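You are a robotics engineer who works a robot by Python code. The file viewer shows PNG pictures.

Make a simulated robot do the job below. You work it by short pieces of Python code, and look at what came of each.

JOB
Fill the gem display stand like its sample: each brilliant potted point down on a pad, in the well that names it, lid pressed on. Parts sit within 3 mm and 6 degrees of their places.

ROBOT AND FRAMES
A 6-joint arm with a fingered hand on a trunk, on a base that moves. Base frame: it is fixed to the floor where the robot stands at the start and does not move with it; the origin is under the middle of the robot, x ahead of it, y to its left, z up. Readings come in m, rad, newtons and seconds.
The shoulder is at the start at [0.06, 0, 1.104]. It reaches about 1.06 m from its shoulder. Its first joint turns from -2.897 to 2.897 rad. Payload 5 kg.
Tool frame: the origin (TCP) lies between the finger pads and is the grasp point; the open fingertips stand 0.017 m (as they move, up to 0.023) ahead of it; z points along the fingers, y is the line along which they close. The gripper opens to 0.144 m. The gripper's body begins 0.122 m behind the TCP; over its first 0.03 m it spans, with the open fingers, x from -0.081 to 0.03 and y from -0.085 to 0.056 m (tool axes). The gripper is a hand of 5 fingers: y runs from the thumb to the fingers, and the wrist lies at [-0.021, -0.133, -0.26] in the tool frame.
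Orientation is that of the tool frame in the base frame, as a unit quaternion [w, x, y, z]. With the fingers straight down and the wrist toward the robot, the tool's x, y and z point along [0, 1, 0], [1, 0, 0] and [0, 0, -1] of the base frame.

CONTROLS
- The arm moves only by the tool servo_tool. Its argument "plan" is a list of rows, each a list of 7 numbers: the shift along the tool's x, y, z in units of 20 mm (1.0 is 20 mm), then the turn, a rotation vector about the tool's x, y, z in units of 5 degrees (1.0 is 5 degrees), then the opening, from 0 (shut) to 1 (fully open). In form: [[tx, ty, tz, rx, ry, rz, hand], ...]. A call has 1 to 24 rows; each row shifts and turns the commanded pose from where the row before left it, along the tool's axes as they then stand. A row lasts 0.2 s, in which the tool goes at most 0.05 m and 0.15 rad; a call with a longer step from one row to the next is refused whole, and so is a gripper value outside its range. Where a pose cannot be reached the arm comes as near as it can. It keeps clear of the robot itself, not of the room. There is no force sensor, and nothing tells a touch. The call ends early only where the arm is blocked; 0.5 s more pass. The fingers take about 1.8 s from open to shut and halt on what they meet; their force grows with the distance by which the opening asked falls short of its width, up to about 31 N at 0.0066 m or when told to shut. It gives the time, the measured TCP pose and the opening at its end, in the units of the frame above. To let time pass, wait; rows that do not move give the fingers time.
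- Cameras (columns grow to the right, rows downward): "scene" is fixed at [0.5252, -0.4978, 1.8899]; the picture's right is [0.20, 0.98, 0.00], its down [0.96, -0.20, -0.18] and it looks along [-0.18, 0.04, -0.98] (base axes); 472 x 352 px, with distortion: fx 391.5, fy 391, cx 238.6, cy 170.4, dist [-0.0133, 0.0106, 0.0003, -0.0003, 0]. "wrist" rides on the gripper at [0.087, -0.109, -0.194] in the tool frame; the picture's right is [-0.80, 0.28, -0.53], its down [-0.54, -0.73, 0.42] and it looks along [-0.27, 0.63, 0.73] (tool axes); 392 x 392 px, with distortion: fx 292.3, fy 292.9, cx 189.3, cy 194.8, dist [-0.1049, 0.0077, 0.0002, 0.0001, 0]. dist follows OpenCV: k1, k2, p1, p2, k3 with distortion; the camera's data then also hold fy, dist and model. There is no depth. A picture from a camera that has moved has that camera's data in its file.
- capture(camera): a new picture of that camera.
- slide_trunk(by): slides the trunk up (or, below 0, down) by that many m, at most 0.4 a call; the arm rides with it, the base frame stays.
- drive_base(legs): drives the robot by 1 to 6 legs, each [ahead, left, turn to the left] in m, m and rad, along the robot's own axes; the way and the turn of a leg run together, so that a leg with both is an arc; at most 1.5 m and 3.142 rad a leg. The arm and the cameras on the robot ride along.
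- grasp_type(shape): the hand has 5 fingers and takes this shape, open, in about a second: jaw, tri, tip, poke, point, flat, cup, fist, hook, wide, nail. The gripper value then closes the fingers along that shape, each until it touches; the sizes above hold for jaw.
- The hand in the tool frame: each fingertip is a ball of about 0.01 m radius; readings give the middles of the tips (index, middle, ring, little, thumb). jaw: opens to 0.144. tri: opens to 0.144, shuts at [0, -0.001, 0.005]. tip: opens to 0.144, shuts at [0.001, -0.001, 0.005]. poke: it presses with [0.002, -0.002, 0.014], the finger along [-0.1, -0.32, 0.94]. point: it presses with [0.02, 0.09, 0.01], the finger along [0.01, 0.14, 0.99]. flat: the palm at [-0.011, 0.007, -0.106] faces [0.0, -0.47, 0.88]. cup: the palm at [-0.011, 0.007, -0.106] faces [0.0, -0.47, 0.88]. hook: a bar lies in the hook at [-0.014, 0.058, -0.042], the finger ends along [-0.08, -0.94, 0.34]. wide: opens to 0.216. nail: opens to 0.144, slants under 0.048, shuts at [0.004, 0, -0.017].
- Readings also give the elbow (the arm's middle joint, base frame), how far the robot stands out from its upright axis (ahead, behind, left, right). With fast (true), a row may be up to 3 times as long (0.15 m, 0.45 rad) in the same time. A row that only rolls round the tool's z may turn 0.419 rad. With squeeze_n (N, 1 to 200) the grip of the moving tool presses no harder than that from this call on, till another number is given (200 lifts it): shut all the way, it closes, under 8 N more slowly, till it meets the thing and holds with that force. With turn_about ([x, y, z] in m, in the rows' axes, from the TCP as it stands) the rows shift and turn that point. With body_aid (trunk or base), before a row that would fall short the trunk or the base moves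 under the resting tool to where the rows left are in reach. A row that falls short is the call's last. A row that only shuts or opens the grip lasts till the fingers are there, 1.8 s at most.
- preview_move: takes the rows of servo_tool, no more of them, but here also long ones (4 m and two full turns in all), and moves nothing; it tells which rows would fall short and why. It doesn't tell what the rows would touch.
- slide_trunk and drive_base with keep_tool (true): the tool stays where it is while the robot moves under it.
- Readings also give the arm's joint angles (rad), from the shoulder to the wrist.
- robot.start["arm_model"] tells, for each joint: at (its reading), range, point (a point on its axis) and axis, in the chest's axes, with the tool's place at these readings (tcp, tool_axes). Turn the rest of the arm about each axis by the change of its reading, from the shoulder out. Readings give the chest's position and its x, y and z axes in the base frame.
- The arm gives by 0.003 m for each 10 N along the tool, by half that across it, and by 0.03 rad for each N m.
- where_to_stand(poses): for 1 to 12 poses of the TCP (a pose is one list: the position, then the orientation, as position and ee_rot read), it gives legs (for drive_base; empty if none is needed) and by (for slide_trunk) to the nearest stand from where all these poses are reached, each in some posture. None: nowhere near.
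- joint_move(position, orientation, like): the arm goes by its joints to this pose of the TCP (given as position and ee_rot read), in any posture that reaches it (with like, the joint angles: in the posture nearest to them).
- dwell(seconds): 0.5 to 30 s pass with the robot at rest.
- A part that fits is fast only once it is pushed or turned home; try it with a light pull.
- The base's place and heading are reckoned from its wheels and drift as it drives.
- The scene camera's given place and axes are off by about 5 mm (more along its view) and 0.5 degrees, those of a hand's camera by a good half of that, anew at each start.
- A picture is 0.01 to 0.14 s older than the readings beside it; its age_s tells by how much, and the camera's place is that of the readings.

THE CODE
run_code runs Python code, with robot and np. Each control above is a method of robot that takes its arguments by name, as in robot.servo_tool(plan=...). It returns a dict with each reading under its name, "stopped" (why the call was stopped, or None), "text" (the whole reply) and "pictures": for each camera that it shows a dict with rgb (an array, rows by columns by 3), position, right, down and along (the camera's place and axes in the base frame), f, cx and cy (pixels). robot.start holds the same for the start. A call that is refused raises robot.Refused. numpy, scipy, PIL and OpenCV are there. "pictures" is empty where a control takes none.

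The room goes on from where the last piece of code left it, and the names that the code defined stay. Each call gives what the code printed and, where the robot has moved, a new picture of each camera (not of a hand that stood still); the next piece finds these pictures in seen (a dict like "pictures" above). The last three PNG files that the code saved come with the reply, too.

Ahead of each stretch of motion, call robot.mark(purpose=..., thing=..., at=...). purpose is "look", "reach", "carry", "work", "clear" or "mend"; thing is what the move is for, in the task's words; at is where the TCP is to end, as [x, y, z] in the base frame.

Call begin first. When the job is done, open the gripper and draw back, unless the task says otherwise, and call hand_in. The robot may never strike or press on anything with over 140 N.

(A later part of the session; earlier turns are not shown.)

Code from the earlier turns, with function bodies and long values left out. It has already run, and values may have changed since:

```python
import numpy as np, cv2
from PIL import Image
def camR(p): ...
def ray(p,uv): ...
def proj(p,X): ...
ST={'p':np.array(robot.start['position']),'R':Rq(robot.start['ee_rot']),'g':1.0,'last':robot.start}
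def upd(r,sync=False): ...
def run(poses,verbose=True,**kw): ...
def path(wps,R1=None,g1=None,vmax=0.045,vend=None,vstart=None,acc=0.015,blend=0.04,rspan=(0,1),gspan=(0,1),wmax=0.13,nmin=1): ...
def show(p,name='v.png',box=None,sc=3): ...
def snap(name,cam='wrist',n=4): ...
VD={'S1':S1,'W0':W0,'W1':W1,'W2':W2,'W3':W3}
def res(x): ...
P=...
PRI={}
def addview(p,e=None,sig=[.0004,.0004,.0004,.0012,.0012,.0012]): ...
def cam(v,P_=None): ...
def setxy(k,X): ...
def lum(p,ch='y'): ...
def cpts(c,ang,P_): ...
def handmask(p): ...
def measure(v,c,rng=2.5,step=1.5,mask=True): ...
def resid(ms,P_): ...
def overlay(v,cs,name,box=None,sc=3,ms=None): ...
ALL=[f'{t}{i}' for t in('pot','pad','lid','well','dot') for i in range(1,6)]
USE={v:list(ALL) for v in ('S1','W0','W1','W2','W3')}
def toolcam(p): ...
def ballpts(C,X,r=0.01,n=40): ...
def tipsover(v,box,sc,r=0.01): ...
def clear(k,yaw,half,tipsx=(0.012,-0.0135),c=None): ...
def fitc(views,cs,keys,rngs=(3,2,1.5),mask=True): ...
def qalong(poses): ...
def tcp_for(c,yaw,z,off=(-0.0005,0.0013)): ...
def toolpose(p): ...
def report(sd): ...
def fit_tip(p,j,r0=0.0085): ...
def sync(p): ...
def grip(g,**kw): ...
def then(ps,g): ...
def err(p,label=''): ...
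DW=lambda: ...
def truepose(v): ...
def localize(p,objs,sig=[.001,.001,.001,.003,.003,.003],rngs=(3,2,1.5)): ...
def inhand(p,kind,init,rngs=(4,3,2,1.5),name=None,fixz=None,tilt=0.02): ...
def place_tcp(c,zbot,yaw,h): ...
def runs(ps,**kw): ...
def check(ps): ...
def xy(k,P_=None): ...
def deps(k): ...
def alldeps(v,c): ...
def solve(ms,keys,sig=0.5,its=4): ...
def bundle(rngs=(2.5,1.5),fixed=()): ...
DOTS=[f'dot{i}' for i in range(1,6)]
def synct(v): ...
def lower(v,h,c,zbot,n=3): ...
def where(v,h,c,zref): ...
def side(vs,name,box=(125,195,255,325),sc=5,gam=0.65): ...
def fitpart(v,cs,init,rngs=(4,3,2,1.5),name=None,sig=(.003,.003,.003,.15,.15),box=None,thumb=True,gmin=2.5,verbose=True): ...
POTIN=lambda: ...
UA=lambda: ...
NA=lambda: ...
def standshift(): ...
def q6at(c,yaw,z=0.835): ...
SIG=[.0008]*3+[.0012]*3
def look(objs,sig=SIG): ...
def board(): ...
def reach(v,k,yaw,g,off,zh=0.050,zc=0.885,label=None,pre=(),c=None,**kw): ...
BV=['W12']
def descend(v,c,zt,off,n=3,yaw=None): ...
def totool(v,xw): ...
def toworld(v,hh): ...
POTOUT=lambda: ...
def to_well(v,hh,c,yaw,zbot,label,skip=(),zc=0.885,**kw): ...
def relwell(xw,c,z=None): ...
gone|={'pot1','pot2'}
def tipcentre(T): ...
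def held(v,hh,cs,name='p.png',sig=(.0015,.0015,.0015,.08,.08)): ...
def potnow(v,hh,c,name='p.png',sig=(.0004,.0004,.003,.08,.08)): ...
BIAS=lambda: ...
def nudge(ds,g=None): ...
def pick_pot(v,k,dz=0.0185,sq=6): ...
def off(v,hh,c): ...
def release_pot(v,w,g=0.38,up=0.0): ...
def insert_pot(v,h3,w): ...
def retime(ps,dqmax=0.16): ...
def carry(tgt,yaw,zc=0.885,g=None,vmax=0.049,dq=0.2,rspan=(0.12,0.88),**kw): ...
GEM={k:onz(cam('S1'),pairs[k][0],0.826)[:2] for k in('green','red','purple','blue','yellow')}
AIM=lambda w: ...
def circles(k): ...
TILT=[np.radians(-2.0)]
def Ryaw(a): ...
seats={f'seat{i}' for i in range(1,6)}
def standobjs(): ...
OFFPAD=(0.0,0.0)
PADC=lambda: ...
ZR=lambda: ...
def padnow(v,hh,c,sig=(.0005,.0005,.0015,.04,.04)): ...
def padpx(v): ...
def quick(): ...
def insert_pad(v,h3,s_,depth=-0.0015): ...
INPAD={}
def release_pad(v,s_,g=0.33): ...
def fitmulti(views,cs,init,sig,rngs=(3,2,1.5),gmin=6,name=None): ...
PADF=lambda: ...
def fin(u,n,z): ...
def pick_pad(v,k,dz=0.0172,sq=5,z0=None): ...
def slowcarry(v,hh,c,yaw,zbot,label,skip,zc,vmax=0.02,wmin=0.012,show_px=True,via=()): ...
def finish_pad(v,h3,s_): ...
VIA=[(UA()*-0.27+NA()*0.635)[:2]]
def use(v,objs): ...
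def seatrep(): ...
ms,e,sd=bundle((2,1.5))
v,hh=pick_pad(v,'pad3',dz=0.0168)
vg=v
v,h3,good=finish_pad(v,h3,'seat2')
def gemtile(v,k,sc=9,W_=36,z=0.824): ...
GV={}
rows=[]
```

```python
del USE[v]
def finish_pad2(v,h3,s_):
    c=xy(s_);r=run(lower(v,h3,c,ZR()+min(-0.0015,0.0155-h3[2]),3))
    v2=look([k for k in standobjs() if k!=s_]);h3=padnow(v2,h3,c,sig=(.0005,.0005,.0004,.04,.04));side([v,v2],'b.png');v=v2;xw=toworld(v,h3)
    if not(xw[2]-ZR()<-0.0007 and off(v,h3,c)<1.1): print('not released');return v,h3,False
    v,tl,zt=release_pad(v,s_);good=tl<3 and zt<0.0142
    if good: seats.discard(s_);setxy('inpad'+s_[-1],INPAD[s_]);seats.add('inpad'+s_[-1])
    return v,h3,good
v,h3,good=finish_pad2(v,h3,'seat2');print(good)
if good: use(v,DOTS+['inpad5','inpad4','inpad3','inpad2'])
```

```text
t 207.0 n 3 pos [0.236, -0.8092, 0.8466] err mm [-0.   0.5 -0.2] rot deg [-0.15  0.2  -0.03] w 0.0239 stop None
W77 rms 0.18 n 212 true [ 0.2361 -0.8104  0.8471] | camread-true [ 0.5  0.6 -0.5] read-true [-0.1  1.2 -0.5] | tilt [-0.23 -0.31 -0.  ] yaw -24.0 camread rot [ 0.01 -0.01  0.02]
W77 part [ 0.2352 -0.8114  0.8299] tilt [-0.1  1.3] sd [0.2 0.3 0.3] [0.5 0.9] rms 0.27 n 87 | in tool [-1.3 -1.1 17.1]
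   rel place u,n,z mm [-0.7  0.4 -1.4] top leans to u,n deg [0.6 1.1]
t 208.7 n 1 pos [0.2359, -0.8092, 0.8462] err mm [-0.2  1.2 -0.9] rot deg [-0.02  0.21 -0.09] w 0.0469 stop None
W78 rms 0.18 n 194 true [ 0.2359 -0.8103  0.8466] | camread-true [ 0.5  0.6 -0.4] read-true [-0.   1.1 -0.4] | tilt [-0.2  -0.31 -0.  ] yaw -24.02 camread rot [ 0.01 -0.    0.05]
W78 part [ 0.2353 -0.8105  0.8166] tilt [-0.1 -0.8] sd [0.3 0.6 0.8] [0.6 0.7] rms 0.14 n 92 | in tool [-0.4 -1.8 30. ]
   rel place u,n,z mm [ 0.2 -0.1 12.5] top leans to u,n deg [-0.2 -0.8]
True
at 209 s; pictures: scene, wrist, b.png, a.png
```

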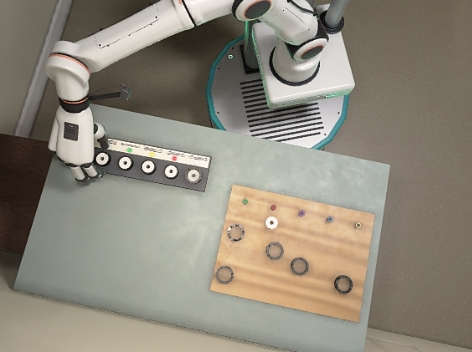

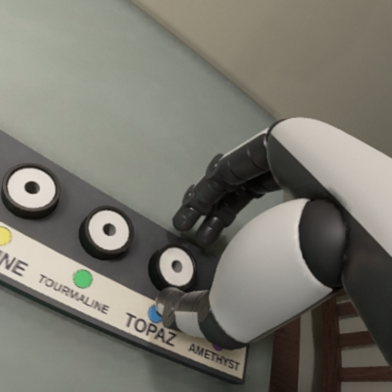

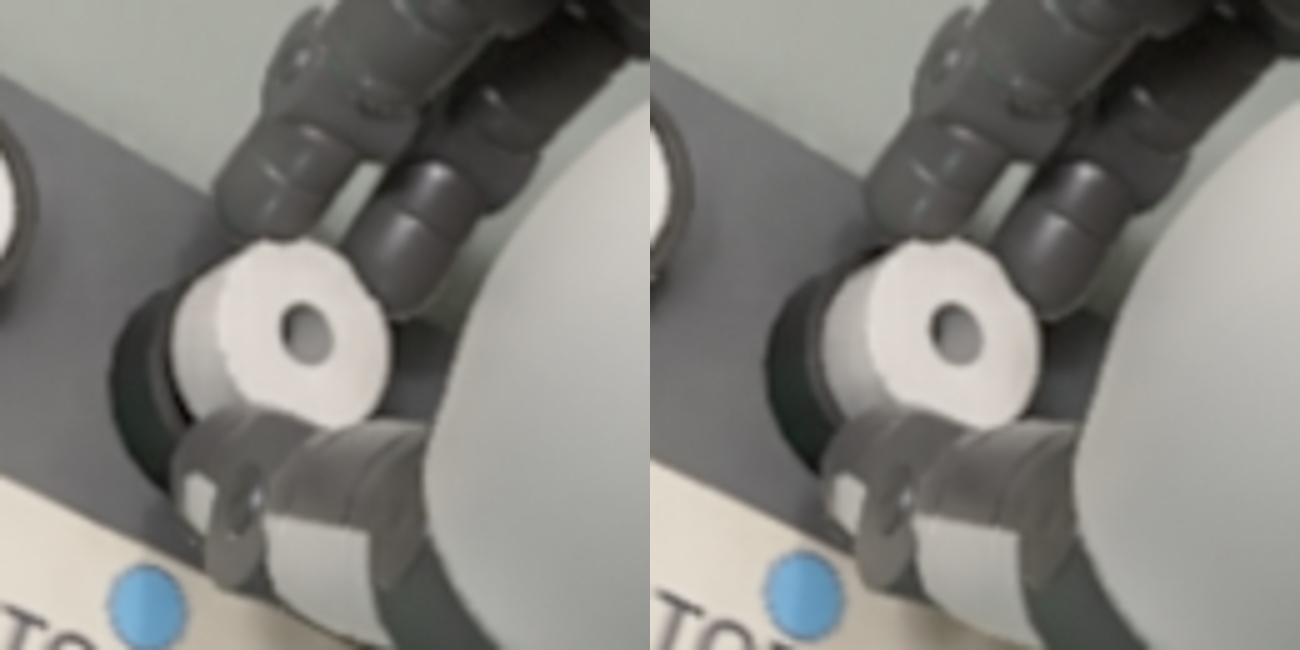

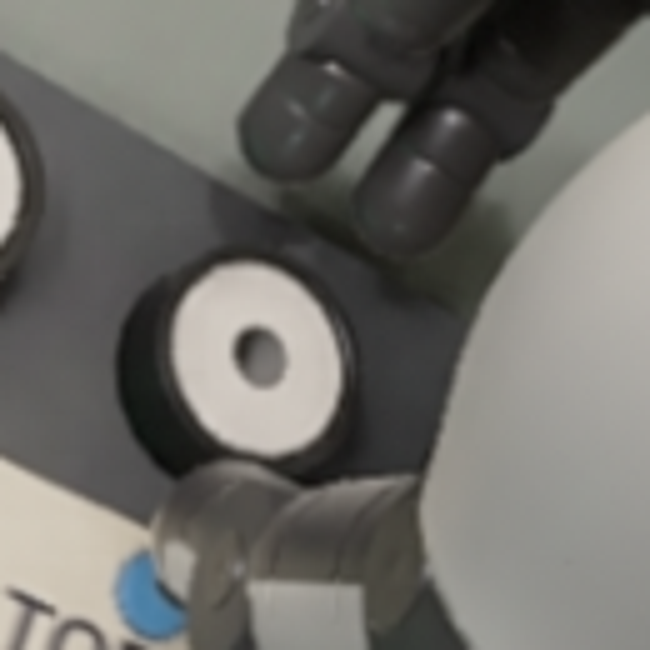

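```python
def lum(p,ch='y'):
    key='L'+ch
    if key not in p:
        a=p['rgbf']
        if ch=='y': L=a@np.array([.3,.59,.11])
        elif ch=='c': L=a.max(2)-a.min(2)
        else:
            lab=cv2.cvtColor((a/255).astype(np.float32),cv2.COLOR_RGB2Lab);L=lab[...,1 if ch=='a' else 2]*2.5
        p[key]=L.astype(np.float32)
    return p[key]
GCH={'green':('a',1),'red':('a',-1),'purple':('b',1),'blue':('b',1),'yellow':('a',1)}
P.update(postH=0.014,boreR=0.004,postR=0.006)
for k,R_,z_ in [('green',.007,.016),('red',.0065,.016),('purple',.009,.018),('blue',.0078,.017),('yellow',.0085,.018)]:
    setxy(k,GEM[k]);P[k+'R']=R_;P[k+'Z']=z_
GV['green']+=['W2','W41','W44','W36'];GV['red']+=['W55','W15']
bore=lambda k:(k,'boreR',('zb','postH'),'all',1,'y',3)
base=lambda k:(k,'postR',('zb',),'near',1,'b',4)
gird=lambda k,part='far':(k,k+'R',('zb',k+'Z'),part,GCH[k][1],GCH[k][0],2.5)
for rng in (3,2,1.5,1.5):
    ms=[m for k in GEM for v_ in GV[k] for c in (bore(k),) for m in [measure(v_,c,rng,step=1.0)] if m]
    e,sd=solve(ms,['postH','boreR']+[k+s_ for k in GEM for s_ in('_x','_y')])
print(e);report(sd)
for rng in (3,2,1.5,1.5):
    ms2=[m for k in GEM for v_ in GV[k] for c in (gird(k,'all' if k in('green','red') else 'far'),) for m in [measure(v_,c,rng,step=1.0)] if m]
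    e,sd=solve(ms2,[k+s_ for k in GEM for s_ in('R','Z')])
print(e);report(sd)
for k in GEM: print(k,xy(k).round(4),((xy(k)-GEM[k])*1e3).round(1));GEM[k]=xy(k)
rows=[]
for k in GEM:
    row=[]
    for v_ in [GV[k][int(round(i))] for i in np.linspace(0,len(GV[k])-1,6)]:
        c=np.round(proj(cam(v_),np.r_[xy(k),P['zb']+0.013])).astype(int);c=np.clip(c,18,373)
        overlay(v_,[bore(k),gird(k),base(k)],'t.png',(c[0]-18,c[1]-18,c[0]+18,c[1]+18),7,ms2);row.append(np.array(Image.open('t.png')))
    rows.append(np.hstack(row))
import os;os.remove('t.png')
Image.fromarray(np.vstack(rows)).save('c.png')
print([(y,round(clear('pad1',y,0.0325)[0]*1e3,1),clear('pad1',y,0.0325)[1]) for y in range(-100,70,10)])
```

```text
0.1804458594302668
postH=13.21(0.05) boreR=4.70(0.01)
0.2938754547067279
greenR=7.52(0.04) greenZ=16.25(0.10) redR=7.12(0.03) redZ=15.97(0.08) purpleR=9.30(0.04) purpleZ=17.91(0.10) blueR=8.16(0.05) blueZ=17.13(0.14) yellowR=8.43(0.10) yellowZ=18.44(0.29)
green [ 0.4271 -0.4495] [ 0.7 -1.1]
red [ 0.4576 -0.3777] [ 0.1 -0.6]
purple [ 0.4883 -0.3059] [ 0.9 -0.9]
blue [ 0.5191 -0.2341] [1.4 0.6]
yellow [ 0.5499 -0.1625] [1.6 0.7]
[(-100, np.float64(28.5), 'red'), (-90, np.float64(25.1), 'red'), (-80, np.float64(19.8), 'red'), (-70, np.float64(14.4), 'red'), (-60, np.float64(8.7), 'red'), (-50, np.float64(3.1), 'red'), (-40, np.float64(-2.4), 'red'), (-30, np.float64(-7.1), 'red'), (-20, np.float64(-9.7), 'red'), (-10, np.float64(-8.4), 'red'), (0, np.float64(-4.1), 'red'), (10, np.float64(1.2), 'red'), (20, np.float64(6.5), 'lid3'), (30, np.float64(8.0), 'lid3'), (40, np.float64(11.2), 'lid3'), (50, np.float64(15.8), 'lid3'), (60, np.float64(21.2), 'lid3')]
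at 209 s; pictures: c.png
```

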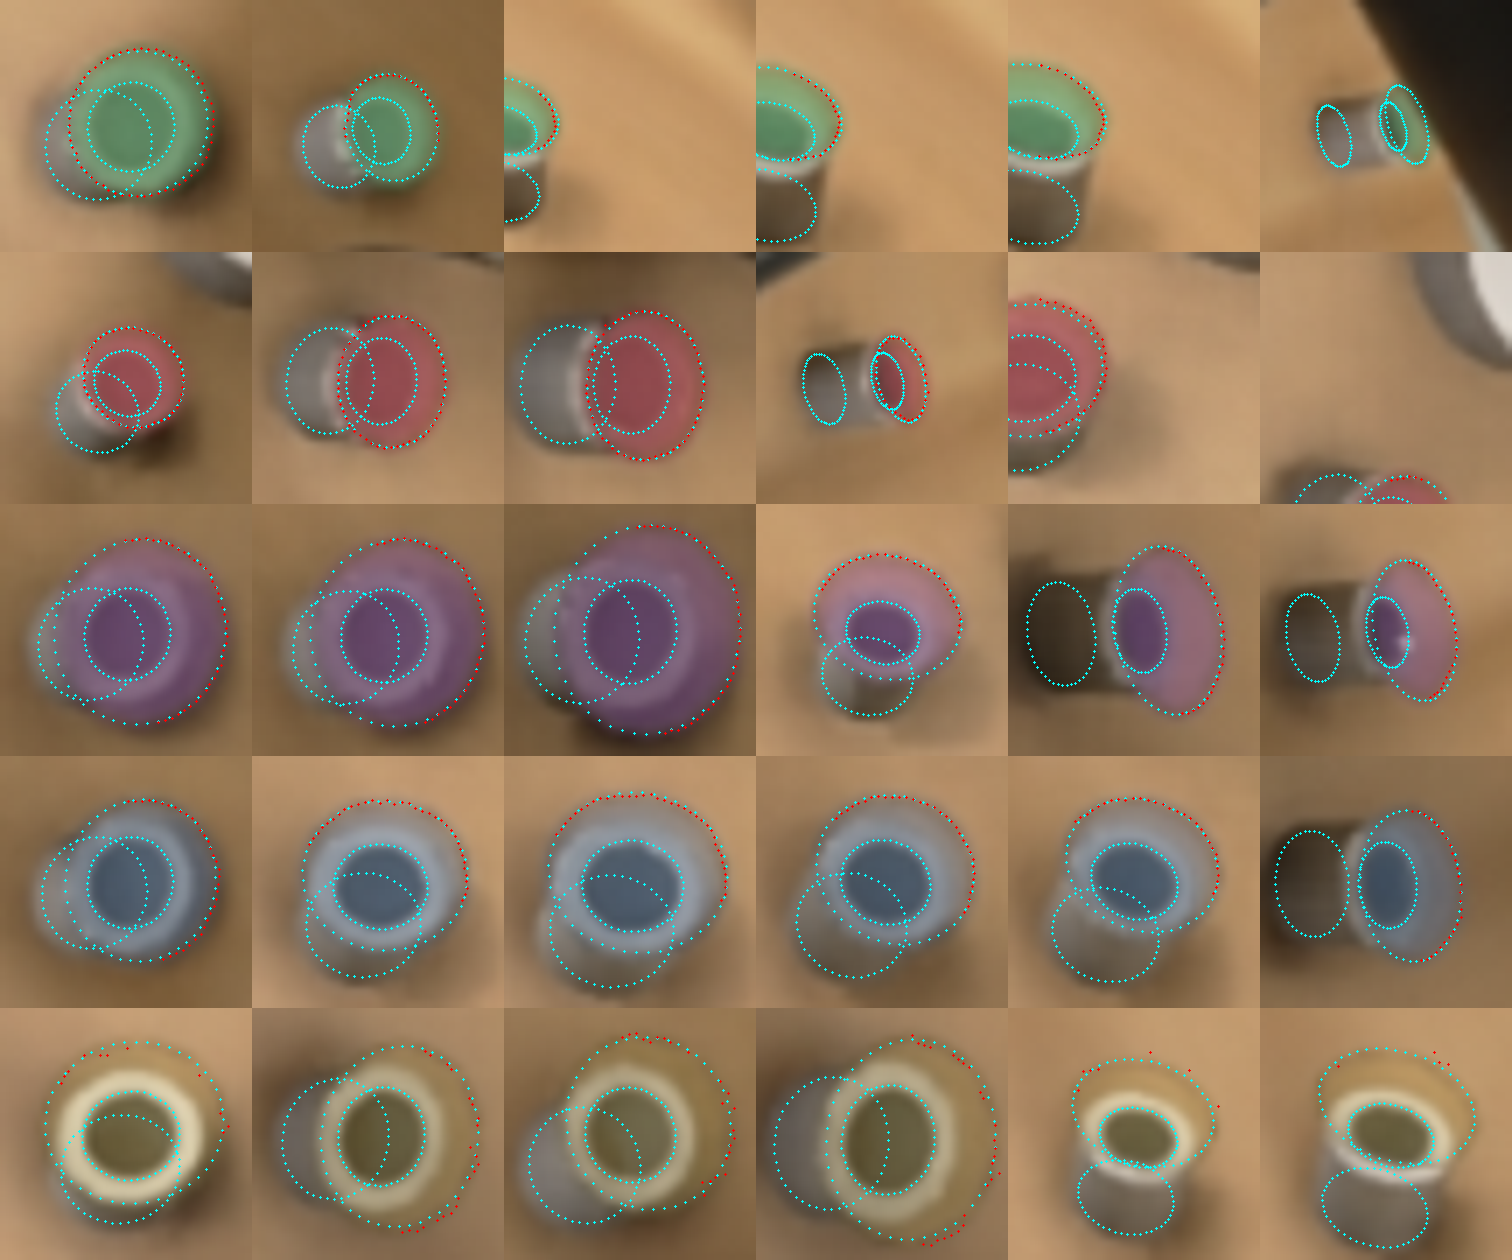

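```python
_c3=circles
def circles(k):
    if k in GEM: return [bore(k)]
    return _c3(k)
def board(): return [k for k in ALL[:15] if k not in gone]+[k for k in GEM if k not in gone]
v=reach(v,'pad1',38,0.31,OFFPAD,label='fifth pad',zc=0.874,zh=0.046,gspan=(0.3,0.8));BV.append(v)
m=fitc([v],circles('pad1'),['pad1_x','pad1_y'],(2,1.5));v0=v
v,hh=pick_pad(v,'pad1',dz=0.0168);vg=v;print(padpx(v))
for k in('green','red','purple'): GV[k]+=[v0,vg]
show(VD[vg],'a.png')
assert hh[2]<0.0181
v=slowcarry(v,hh,xy('seat1'),-26,ZR()+0.007,'pad to the AMETHYST pot',['seat1'],0.864,via=[(UA()*-0.29+NA()*0.615)[:2]]);print(padpx(v))
h3=padnow(v,hh,xy('seat1'));side([vg,v],'b.png',gam=0.8)
```

```text
17 every row is in reach | min q6 1.23 max dq [0.07 0.06 0.   0.08 0.02 0.05 0.07]
t 213.2 n 17 pos [0.4944, -0.39, 0.8559] err mm [-2.8  0.8  0.2] rot deg [ 0.17  0.26 -0.05] w 0.0445 stop None
W79 rms 0.18 n 283 true [ 0.4952 -0.39    0.8567] | camread-true [-0.1 -0.7  0.9] read-true [-0.8 -0.  -0.8] | tilt [0.34 0.31 0.02] yaw 38.06 camread rot [-0.02  0.03  0.04]
0.12 {'pad1_x': (497.29, 0.11), 'pad1_y': (-390.88, 0.1)}
t 215.6 n 6 pos [0.4983, -0.3915, 0.8263] err mm [ 1.  -0.6 -0.2] rot deg [-0.23  0.1  -0.13] w 0.0228 stop None
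[[0.0114, 0.0192, 0.006], [-0.0134, 0.0209, 0.0048]] [0.0005, -0.0258, 0.0045] (array([-2.5, -1.3]), np.float64(24.7))
W80 rms 0.18 n 248 true [ 0.4986 -0.3915  0.8265] | camread-true [-0.3 -0.9  0.4] read-true [-0.3 -0.  -0.2] | tilt [0.28 0.43 0.02] yaw 38.06 camread rot [-0.01  0.02 -0.06]
W80 part [ 0.4984 -0.3936  0.8097] tilt [-2.5  0.8] sd [0.3 0.2 0.3] [1.  0.5] rms 0.26 n 85 | in tool [-1.6 -2.  16.7]
[185.61 262.1 ]
18 every row is in reach | min q6 1.38 max dq [0.03 0.01 0.   0.03 0.02 0.04 0.03]
t 220.1 n 18 pos [0.3665, -0.6387, 0.8646] err mm [-0.3  1.4  0.6] rot deg [-0.09 -0.43 -0.08] w 0.021 stop None
t 223.9 n 17 pos [0.2111, -0.8685, 0.8543] err mm [-2.1  0.3 -0.8] rot deg [-0.17 -0.21  0.17] w 0.021 stop None
W81 rms 0.33 n 208 true [ 0.2126 -0.8685  0.854 ] | camread-true [-1.1 -0.1  0.1] read-true [-1.5  0.   0.3] | tilt [-0.07 -0.25  0.  ] yaw -25.96 camread rot [-0.04  0.03  0.06]
[185.68 262.75]
W81 part [ 0.2105 -0.8696  0.8369] tilt [-1.2  1.3] sd [0.3 0.5 0.6] [0.6 0.9] rms 0.29 n 84 | in tool [-1.9 -2.1 17.1]
   rel place u,n,z mm [-0.3 -0.7  5.6] top leans to u,n deg [1.6 0.7]
at 224 s; pictures: scene, wrist, a.png, b.png
```

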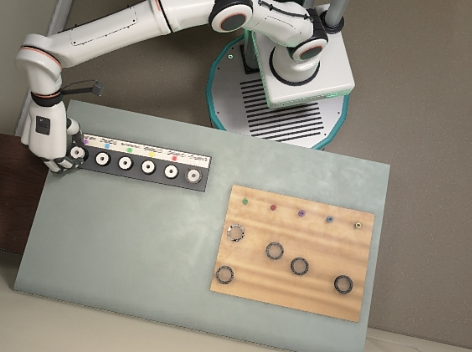

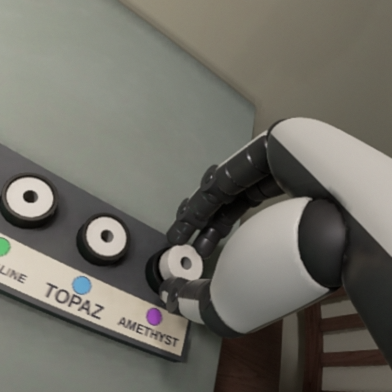

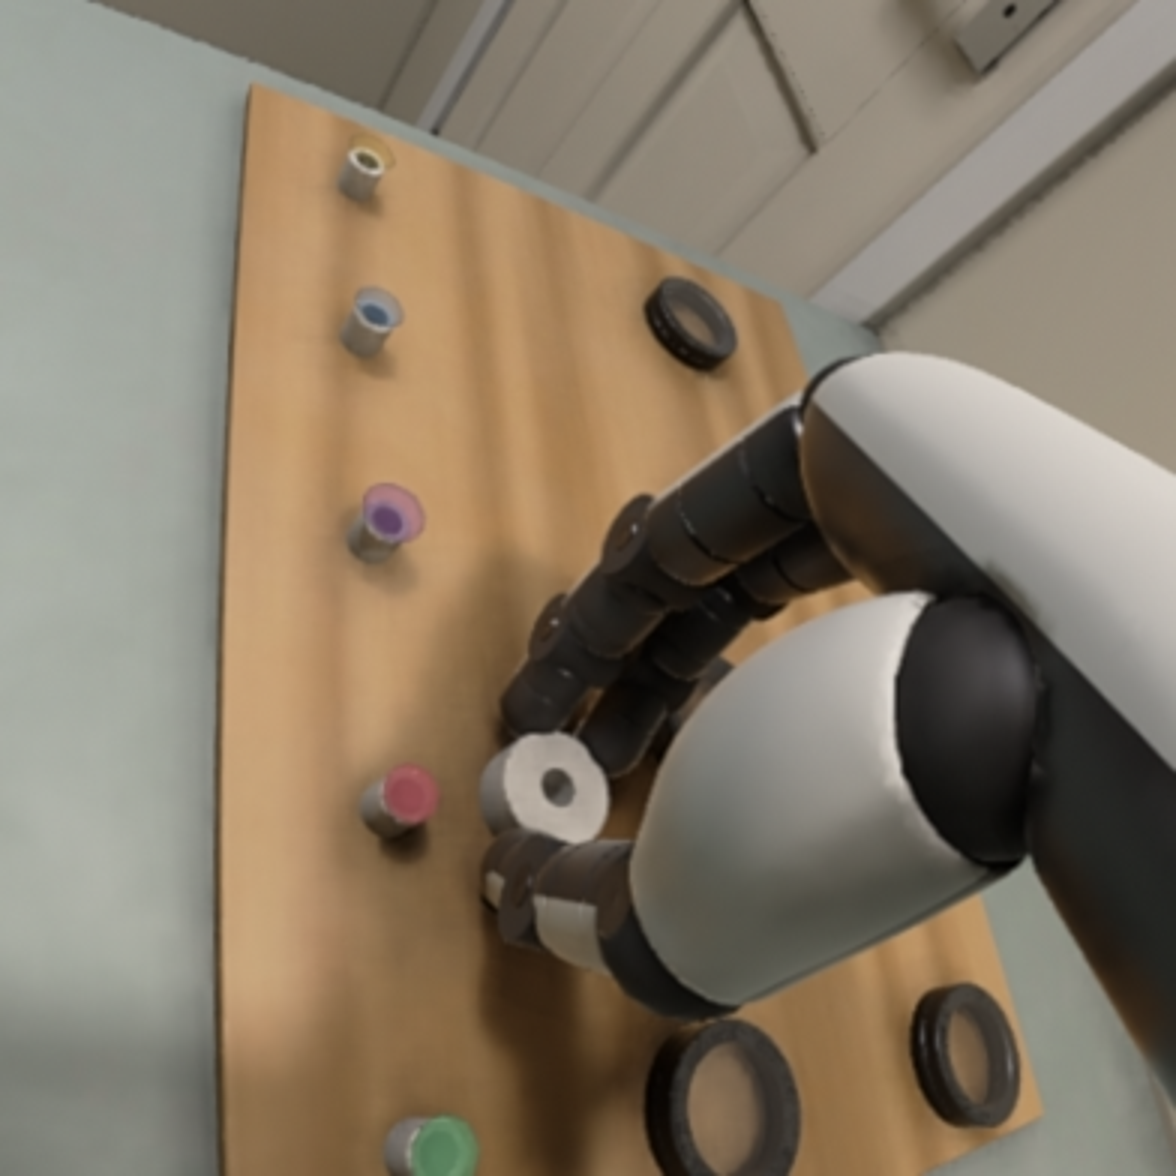

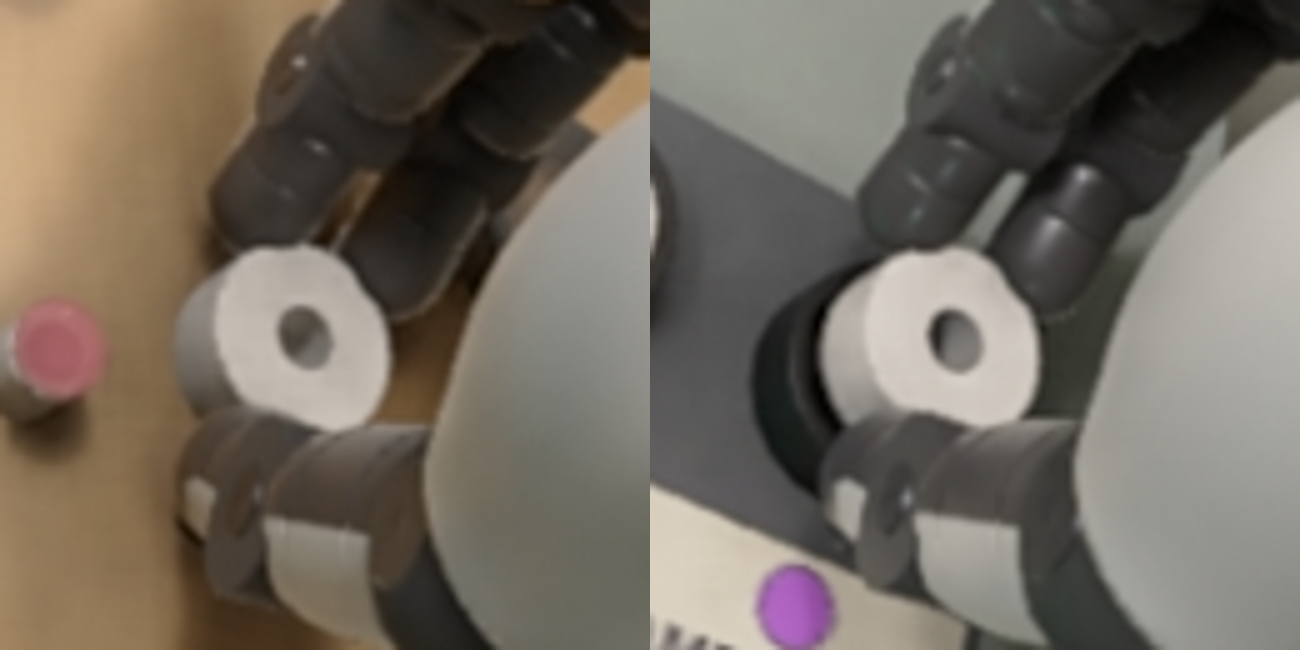

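```python
use(v,DOTS+['inpad2','inpad3']);use('W75',DOTS+['inpad4','inpad3']);use('W79',['lid1','lid2','lid3','lid4','lid5','pad1']+list(GEM));use('W80',['lid1','lid2','lid5']+list(GEM))
for k in GEM:
    for v_ in GV[k]:
        if v_ in USE and k not in USE[v_]: USE[v_]=USE[v_]+[k]
ms,e,sd=bundle((2,1.5));print(e);report(sd);seatrep()
h3=padnow(v,h3,xy('seat1'),sig=(.001,.001,.0004,.04,.04))
v,h3,good=finish_pad(v,h3,'seat1');print(good)
```

```text
0.19817843076874547
biasscene=-63.31(21.36) biaswrist=-266.43(18.47) boreR=4.70(0.02) dotR=6.25(0.01) dotn=-38.59(0.05) dotu=-0.17(0.03) ds0=3.69(2.42) ds1=1.28(4.28) ds2=6.57(1.63) ds3=-2.56(3.98) ds4=6.80(2.18) ds5=-5.96(0.70) dw0=-1.33(0.87) dw1=-2.93(0.74) dw2=1.11(1.09) dw3=-4.11(0.47) dw4=2.24(0.43) dw5=-0.76(0.46) flZ=-3.00(0.14) holeR=5.47(0.02) lidH=11.06(0.07) lidR=23.44(0.03) padH=14.14(0.07) padR=16.18(0.02) padZ=12.20(0.17) pitch=64.05(0.06) postH=13.23(0.11) potH=19.90(0.10) potR=19.98(0.04) potRi=17.16(0.03) potRn=19.42(0.05) rimZ=13.20(0.11) sLidZ=20.52(0.22) sPadZ=13.04(0.25) sta=1185.43(0.60) wellR=20.86(0.03) wellRf=20.80(0.03) zb=809.69(1.47) zs=817.93(1.48)
seat1 0.4 0.9 | seat2 -0.0 0.8 | seat3 0.1 0.3 | seat4 0.8 0.0 | seat5 0.4 -0.2 | inpad2 -0.2 1.2 | inpad3 0.4 0.7 | inpad4 0.7 -0.8 | inpad5 0.9 0.2 | 
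W81 part [ 0.2107 -0.8698  0.8376] tilt [-1.4  1.4] sd [0.3 0.3 0.4] [0.6 1. ] rms 0.27 n 84 | in tool [-2.  -1.7 17.1]
   rel place u,n,z mm [-0.2 -0.9  6.5] top leans to u,n deg [1.8 0.8]
t 224.6 n 2 pos [0.214, -0.8686, 0.8489] err mm [ 0.6 -0.  -1.2] rot deg [-0.07  0.05  0.09] w 0.021 stop None
W82 rms 0.19 n 210 true [ 0.2138 -0.8683  0.85  ] | camread-true [-0.9  0.7 -0.1] read-true [ 0.2 -0.3 -1.1] | tilt [-0.06 -0.26  0.  ] yaw -25.93 camread rot [ 0.03  0.03 -0.01]
W82 part [ 0.2121 -0.8697  0.8328] tilt [-1.4  1.3] sd [0.2 0.3 0.3] [0.6 0.9] rms 0.3 n 84 | in tool [-2.1 -1.6 17.1]
   rel place u,n,z mm [0.4 0.3 1.7] top leans to u,n deg [1.8 0.7]
0.4681409640215947
t 225.4 n 3 pos [0.2126, -0.8691, 0.8466] err mm [-0.8 -0.6 -0.1] rot deg [-0.07  0.21 -0.06] w 0.0218 stop None
W83 rms 0.2 n 210 true [ 0.2131 -0.8687  0.847 ] | camread-true [ 0.1  0.6 -1.2] read-true [-0.5 -0.4 -0.4] | tilt [-0.13 -0.25 -0.  ] yaw -25.95 camread rot [0.03 0.01 0.03]
W83 part [ 0.2114 -0.8698  0.8297] tilt [-2.1  2. ] sd [0.2 0.3 0.4] [0.6 1. ] rms 0.25 n 83 | in tool [-1.7 -1.7 17.2]
   rel place u,n,z mm [ 0.1 -0.3 -1.4] top leans to u,n deg [2.7 1. ]
t 227.1 n 1 pos [0.2126, -0.8692, 0.8461] err mm [-0.5 -0.5 -0.9] rot deg [-0.04  0.05  0.12] w 0.0492 stop None
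W84 rms 0.19 n 192 true [ 0.2132 -0.8689  0.8464] | camread-true [-0.1  0.7 -1.1] read-true [-0.6 -0.3 -0.3] | tilt [-0.1  -0.24  0.  ] yaw -25.89 camread rot [ 0.03  0.02 -0.02]
W84 part [ 0.2114 -0.87    0.8173] tilt [ 0.3 -0.7] sd [0.3 0.6 0.8] [0.6 0.8] rms 0.1 n 92 | in tool [-1.8 -2.3 29. ]
   rel place u,n,z mm [-0.3 -0.4 13.5] top leans to u,n deg [-0.5 -0.6]
True
at 227 s; pictures: scene, wrist, b.png, a.png
```

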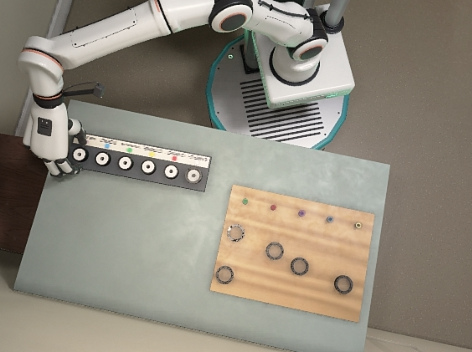

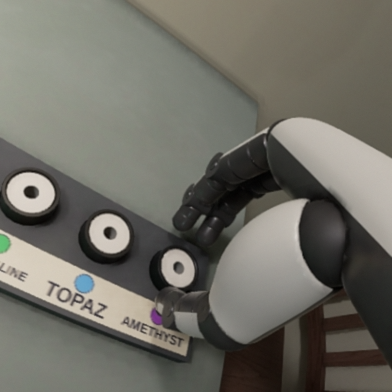

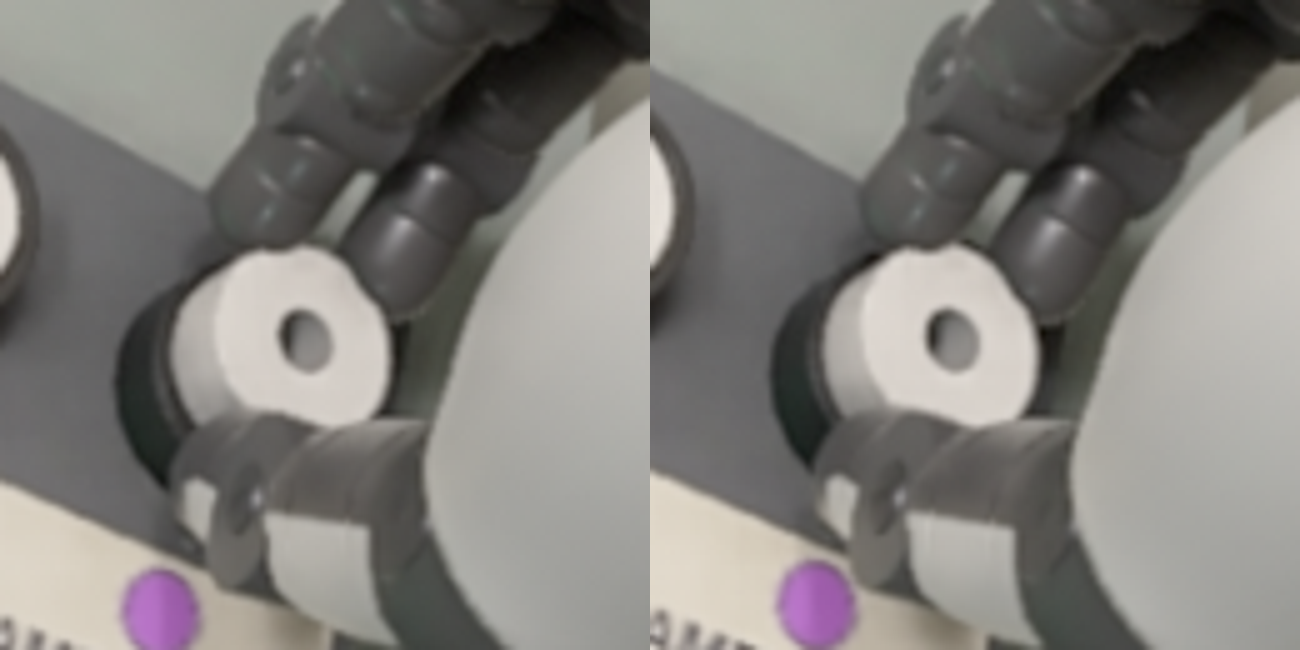

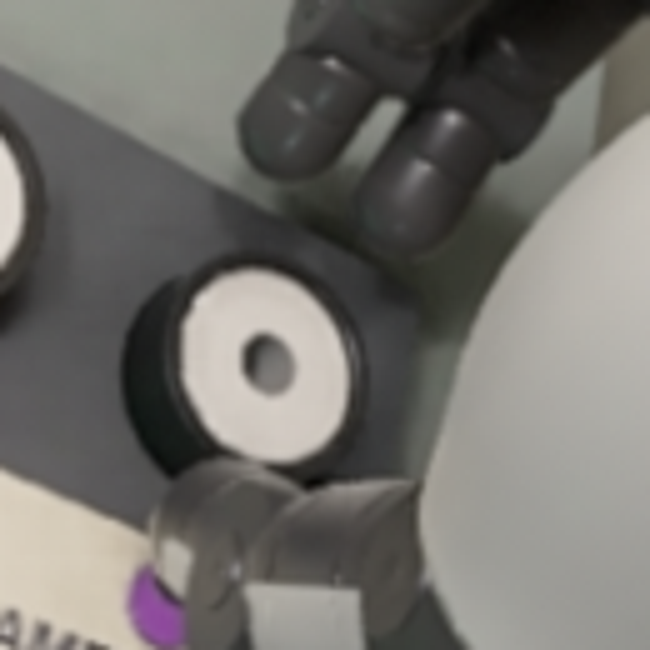

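```python
use(v,DOTS+['inpad1','inpad2','inpad3'])
TILT[0]=0.0
synct(v);robot.mark(purpose='clear',thing='pad in the AMETHYST pot',at=list(ST['p']+[0.005,0.012,0.036]))
r=run(path([ST['p']+[0,0,0.028],ST['p']+[0.005,0.012,0.036]],Ryaw(-24),vmax=0.02,blend=0.01))
robot.mark(purpose='reach',thing='amethyst brilliant',at=list(np.r_[xy('purple'),0.83]))
r=robot.grasp_type(shape='nail');upd(r);print(r['fingertips'],r['gripper_width']);ST['g']=1.0
vA=look([k for k in standobjs()]);synct(vA)
mid=np.r_[(UA()*-0.36+NA()*0.56)[:2],0.875]
ps=path([mid],Ryaw(-20),0.115,vmax=0.04,gspan=(0,0.8),vend=0.01);check(ps);r=run(ps);print(r['fingertips'],r['gripper_width'])
vB=look(board()+['samp0']);show(VD[vB],'a.png',(110,170,290,350),6)
```

```text
t 228.3 n 4 pos [0.2184, -0.8561, 0.8825] err mm [0.2 0.8 0.1] rot deg [-0.23 -0.28 -0.08] w 0.0492 stop None
[[0.0014, 0.0797, 0.0032], [-0.0136, -0.0062, -0.0625], [-0.0351, -0.0105, -0.0781], [-0.051, -0.0118, -0.0879], [-0.0002, -0.0816, 0.003]] 0.1355
W85 rms 0.25 n 262 true [ 0.2184 -0.8566  0.8822] | camread-true [ 0.2 -0.3  1.2] read-true [0.1 0.5 0.4] | tilt [ 0.02 -0.23  0.  ] yaw -24.31 camread rot [-0.06 -0.01 -0.01]
11 every row is in reach | min q6 0.96 max dq [0.07 0.1  0.   0.14 0.03 0.07 0.07]
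t 233.6 n 11 pos [0.381, -0.5427, 0.875] err mm [-2.6  1.4  0. ] rot deg [-0.1   0.35  0.05] w 0.0196 stop None
[[0.0042, 0.0189, -0.016], [-0.0134, -0.0062, -0.0682], [-0.0344, -0.0102, -0.0792], [-0.051, -0.0118, -0.0879], [0.0029, -0.0224, -0.0182]] 0.0196
W86 rms 0.1 n 266 true [ 0.3805 -0.542   0.874 ] | camread-true [ 0.7 -0.3  0.5] read-true [ 0.5 -0.7  1. ] | tilt [-0.03  0.31  0.  ] yaw -19.82 camread rot [-0.03 -0.08 -0.03]
at 234 s; pictures: scene, wrist, a.png
```

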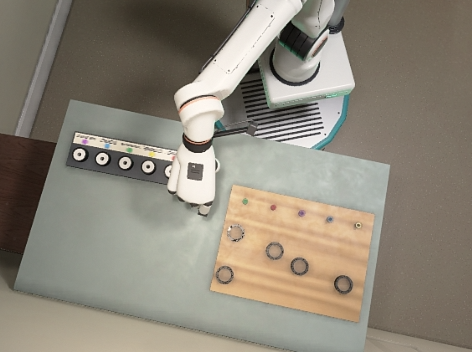

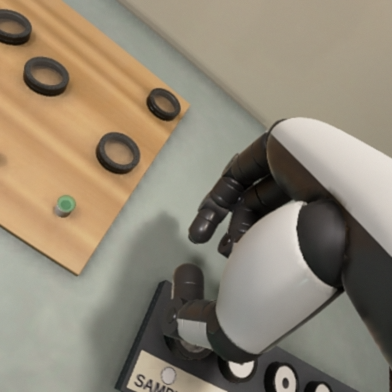

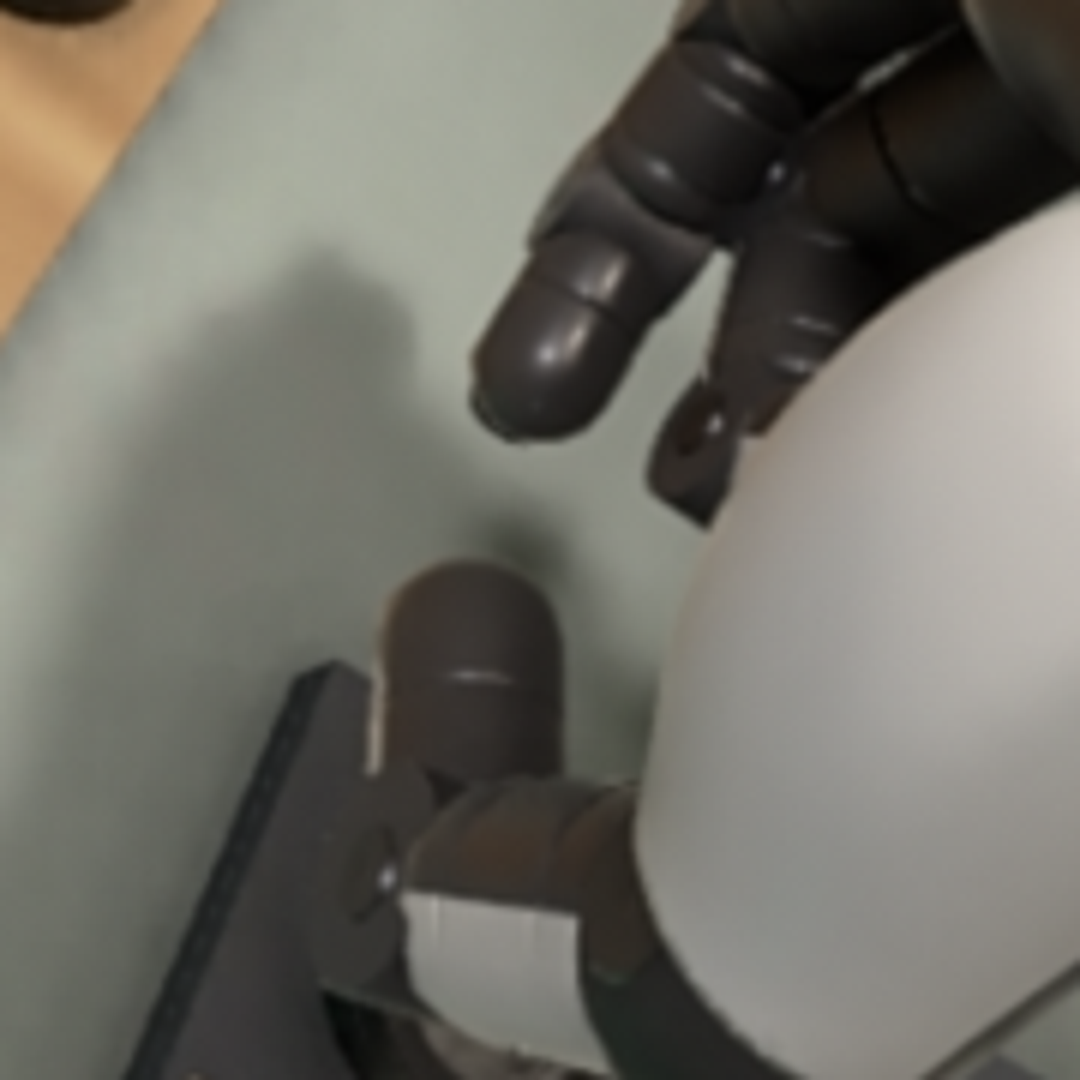

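```python
r=robot.capture(camera='scene');S5=snap('S5','scene',6);addview(S5)
def toolcamC(v):
    C=dict(cam(v));tp,tR=truepose(v);R=tR.T@camR(C);C.update(position=tR.T@(C['position']-tp),right=R[:,0],down=R[:,1],along=R[:,2]);return C
CT=toolcamC(vB)
def onx(uv,x):
    r_=ray(CT,uv);return (CT['position']+r_*(x-CT['position'][0])/r_[0])*1e3
g6=lambda x,y:np.array([110+(x+.5)/6-.5,170+(y+.5)/6-.5])
for nm,uv,x_ in [('index ball',(540,372),.004),('index ring',(590,300),.004),('index nail mid',(497,424),.004),('thumb ball',(470,648),.003),('thumb ring',(470,700),.003),('thumb joint boss',(368,870),.014)]:
    print(nm,onx(g6(*uv),x_).round(1))
box=(165,195,235,325);sc=9;x0,y0,x1,y1=box
I=np.array(Image.fromarray((255*(VD[vB]['rgbf'][y0:y1,x0:x1]/255)**0.55).astype(np.uint8)).resize(((x1-x0)*sc,(y1-y0)*sc),Image.BICUBIC));I0=I.copy()
T_=lambda uv:np.round(((uv-[x0,y0]+.5)*sc-.5)).astype(int)
for j in(0,4):
    for a in T_(proj(CT,ballpts(CT,VD[vB]['tips'][j],0.0095))): cv2.circle(I,(int(a[0]),int(a[1])),1,(0,255,255),-1)
Image.fromarray(np.hstack([I0,I])).save('a.png');show(S5,'b.png',(165,175,235,235),12)
```

```text
index ball [  4.   19.5 -15.4]
index ring [  4.   28.2 -23.2]
index nail mid [ 4.  13.9 -7.8]
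thumb ball [  3.  -21.6 -18.6]
thumb ring [  3.  -29.2 -22.6]
thumb joint boss [ 14.  -55.5 -34.4]
at 234 s; pictures: a.png, b.png
```

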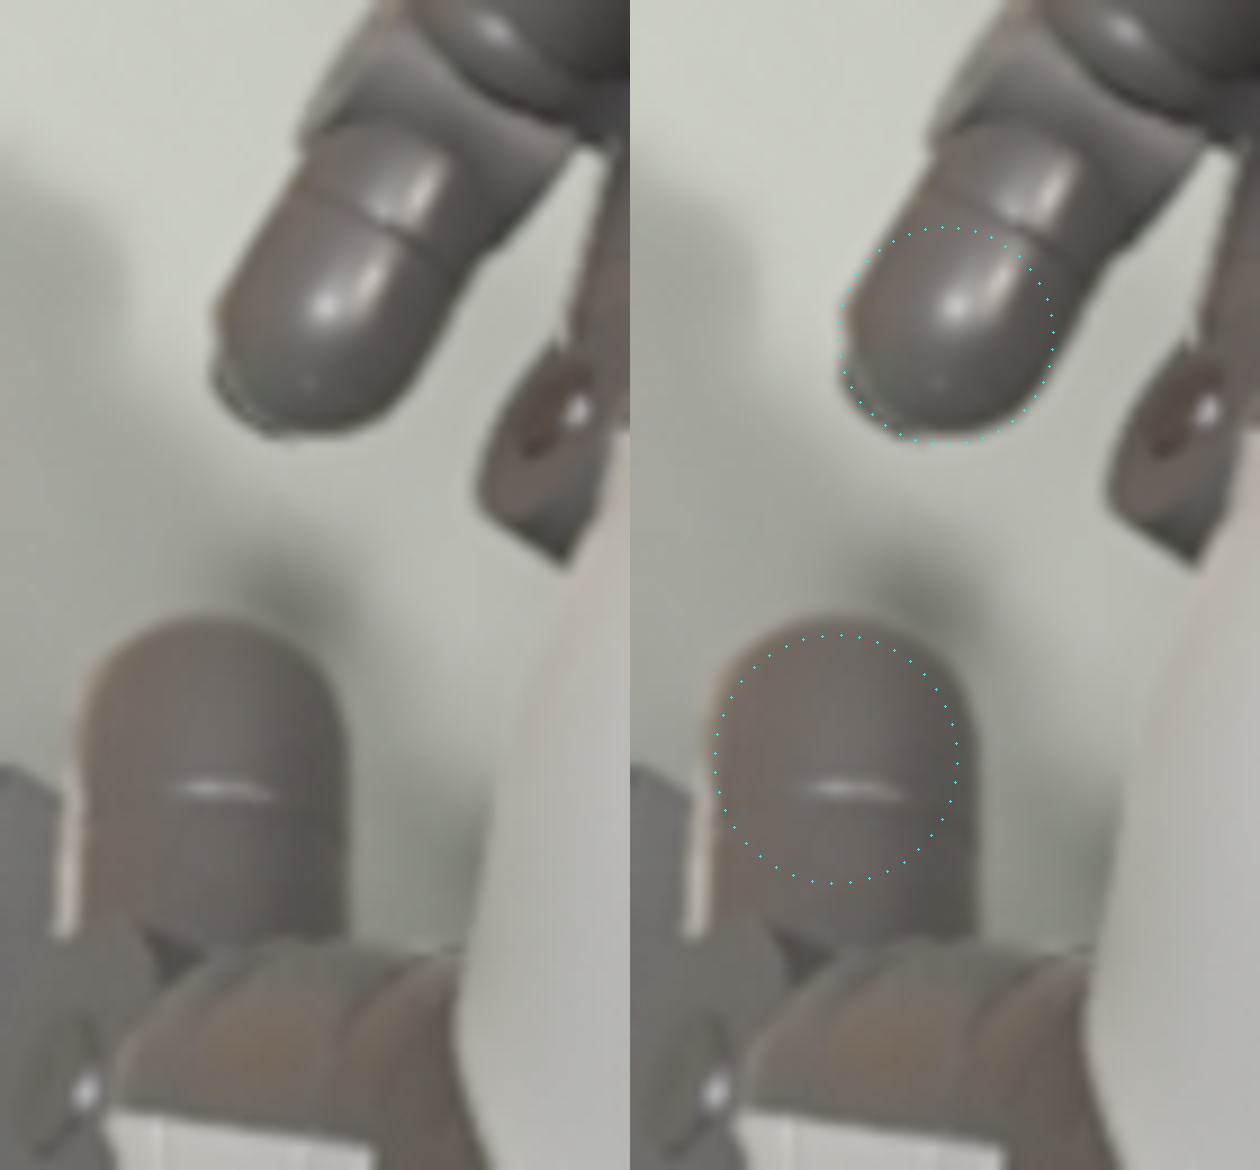

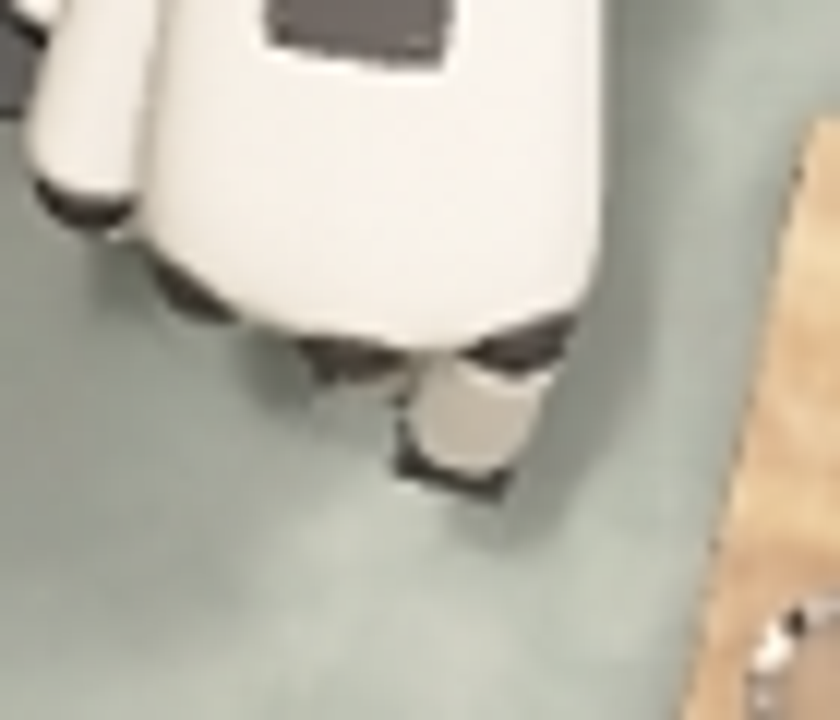

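```python
TILT[0]=np.radians(-4.0)
GZ=lambda k:P['zb']+P[k+'Z']
GP=np.array([0.0036,-0.001,-0.0105])
def gem_tcp(k,yaw,up,G=None): return np.r_[xy(k),GZ(k)+up]-Ryaw(yaw)@(GP if G is None else G)
synct(vB);t=gem_tcp('purple',-20,0.017);ps=path([[t[0],t[1],0.862],t],Ryaw(-20),vmax=0.04,blend=0.03)
if check(ps):
    r=run(ps);print(r['fingertips'],r['gripper_width'])
    v=look(board());GV['purple'].append(v);tp,tR=truepose(v);print('girdle in tool',(tR.T@(np.r_[xy('purple'),GZ('purple')]-tp)*1e3).round(1))
    overlay(v,[bore('purple'),gird('purple')],'a.png',(145,205,245,315),10)
```

```text
10 every row is in reach | min q6 0.59 max dq [0.1  0.04 0.   0.05 0.1  0.05 0.17]
t 236.7 n 10 pos [0.4923, -0.313, 0.8364] err mm [ 3.2 -2.9  2.2] rot deg [ 0.06  0.04 -0.14] w 0.0173 stop None
[[0.0042, 0.0189, -0.016], [-0.0117, -0.0053, -0.0673], [-0.0338, -0.0099, -0.078], [-0.0526, -0.0116, -0.0867], [0.0033, -0.0197, -0.0185]] 0.0173
W87 rms 0.1 n 162 true [ 0.4928 -0.3122  0.8358] | camread-true [-0.1  0.1  1.2] read-true [-0.5 -0.8  0.6] | tilt [ 0.13 -0.07  0.01] yaw -20.17 camread rot [-0.03  0.   -0.05]
girdle in tool [ 4.3 -6.4  7.7]
at 237 s; pictures: scene, wrist, a.png
```

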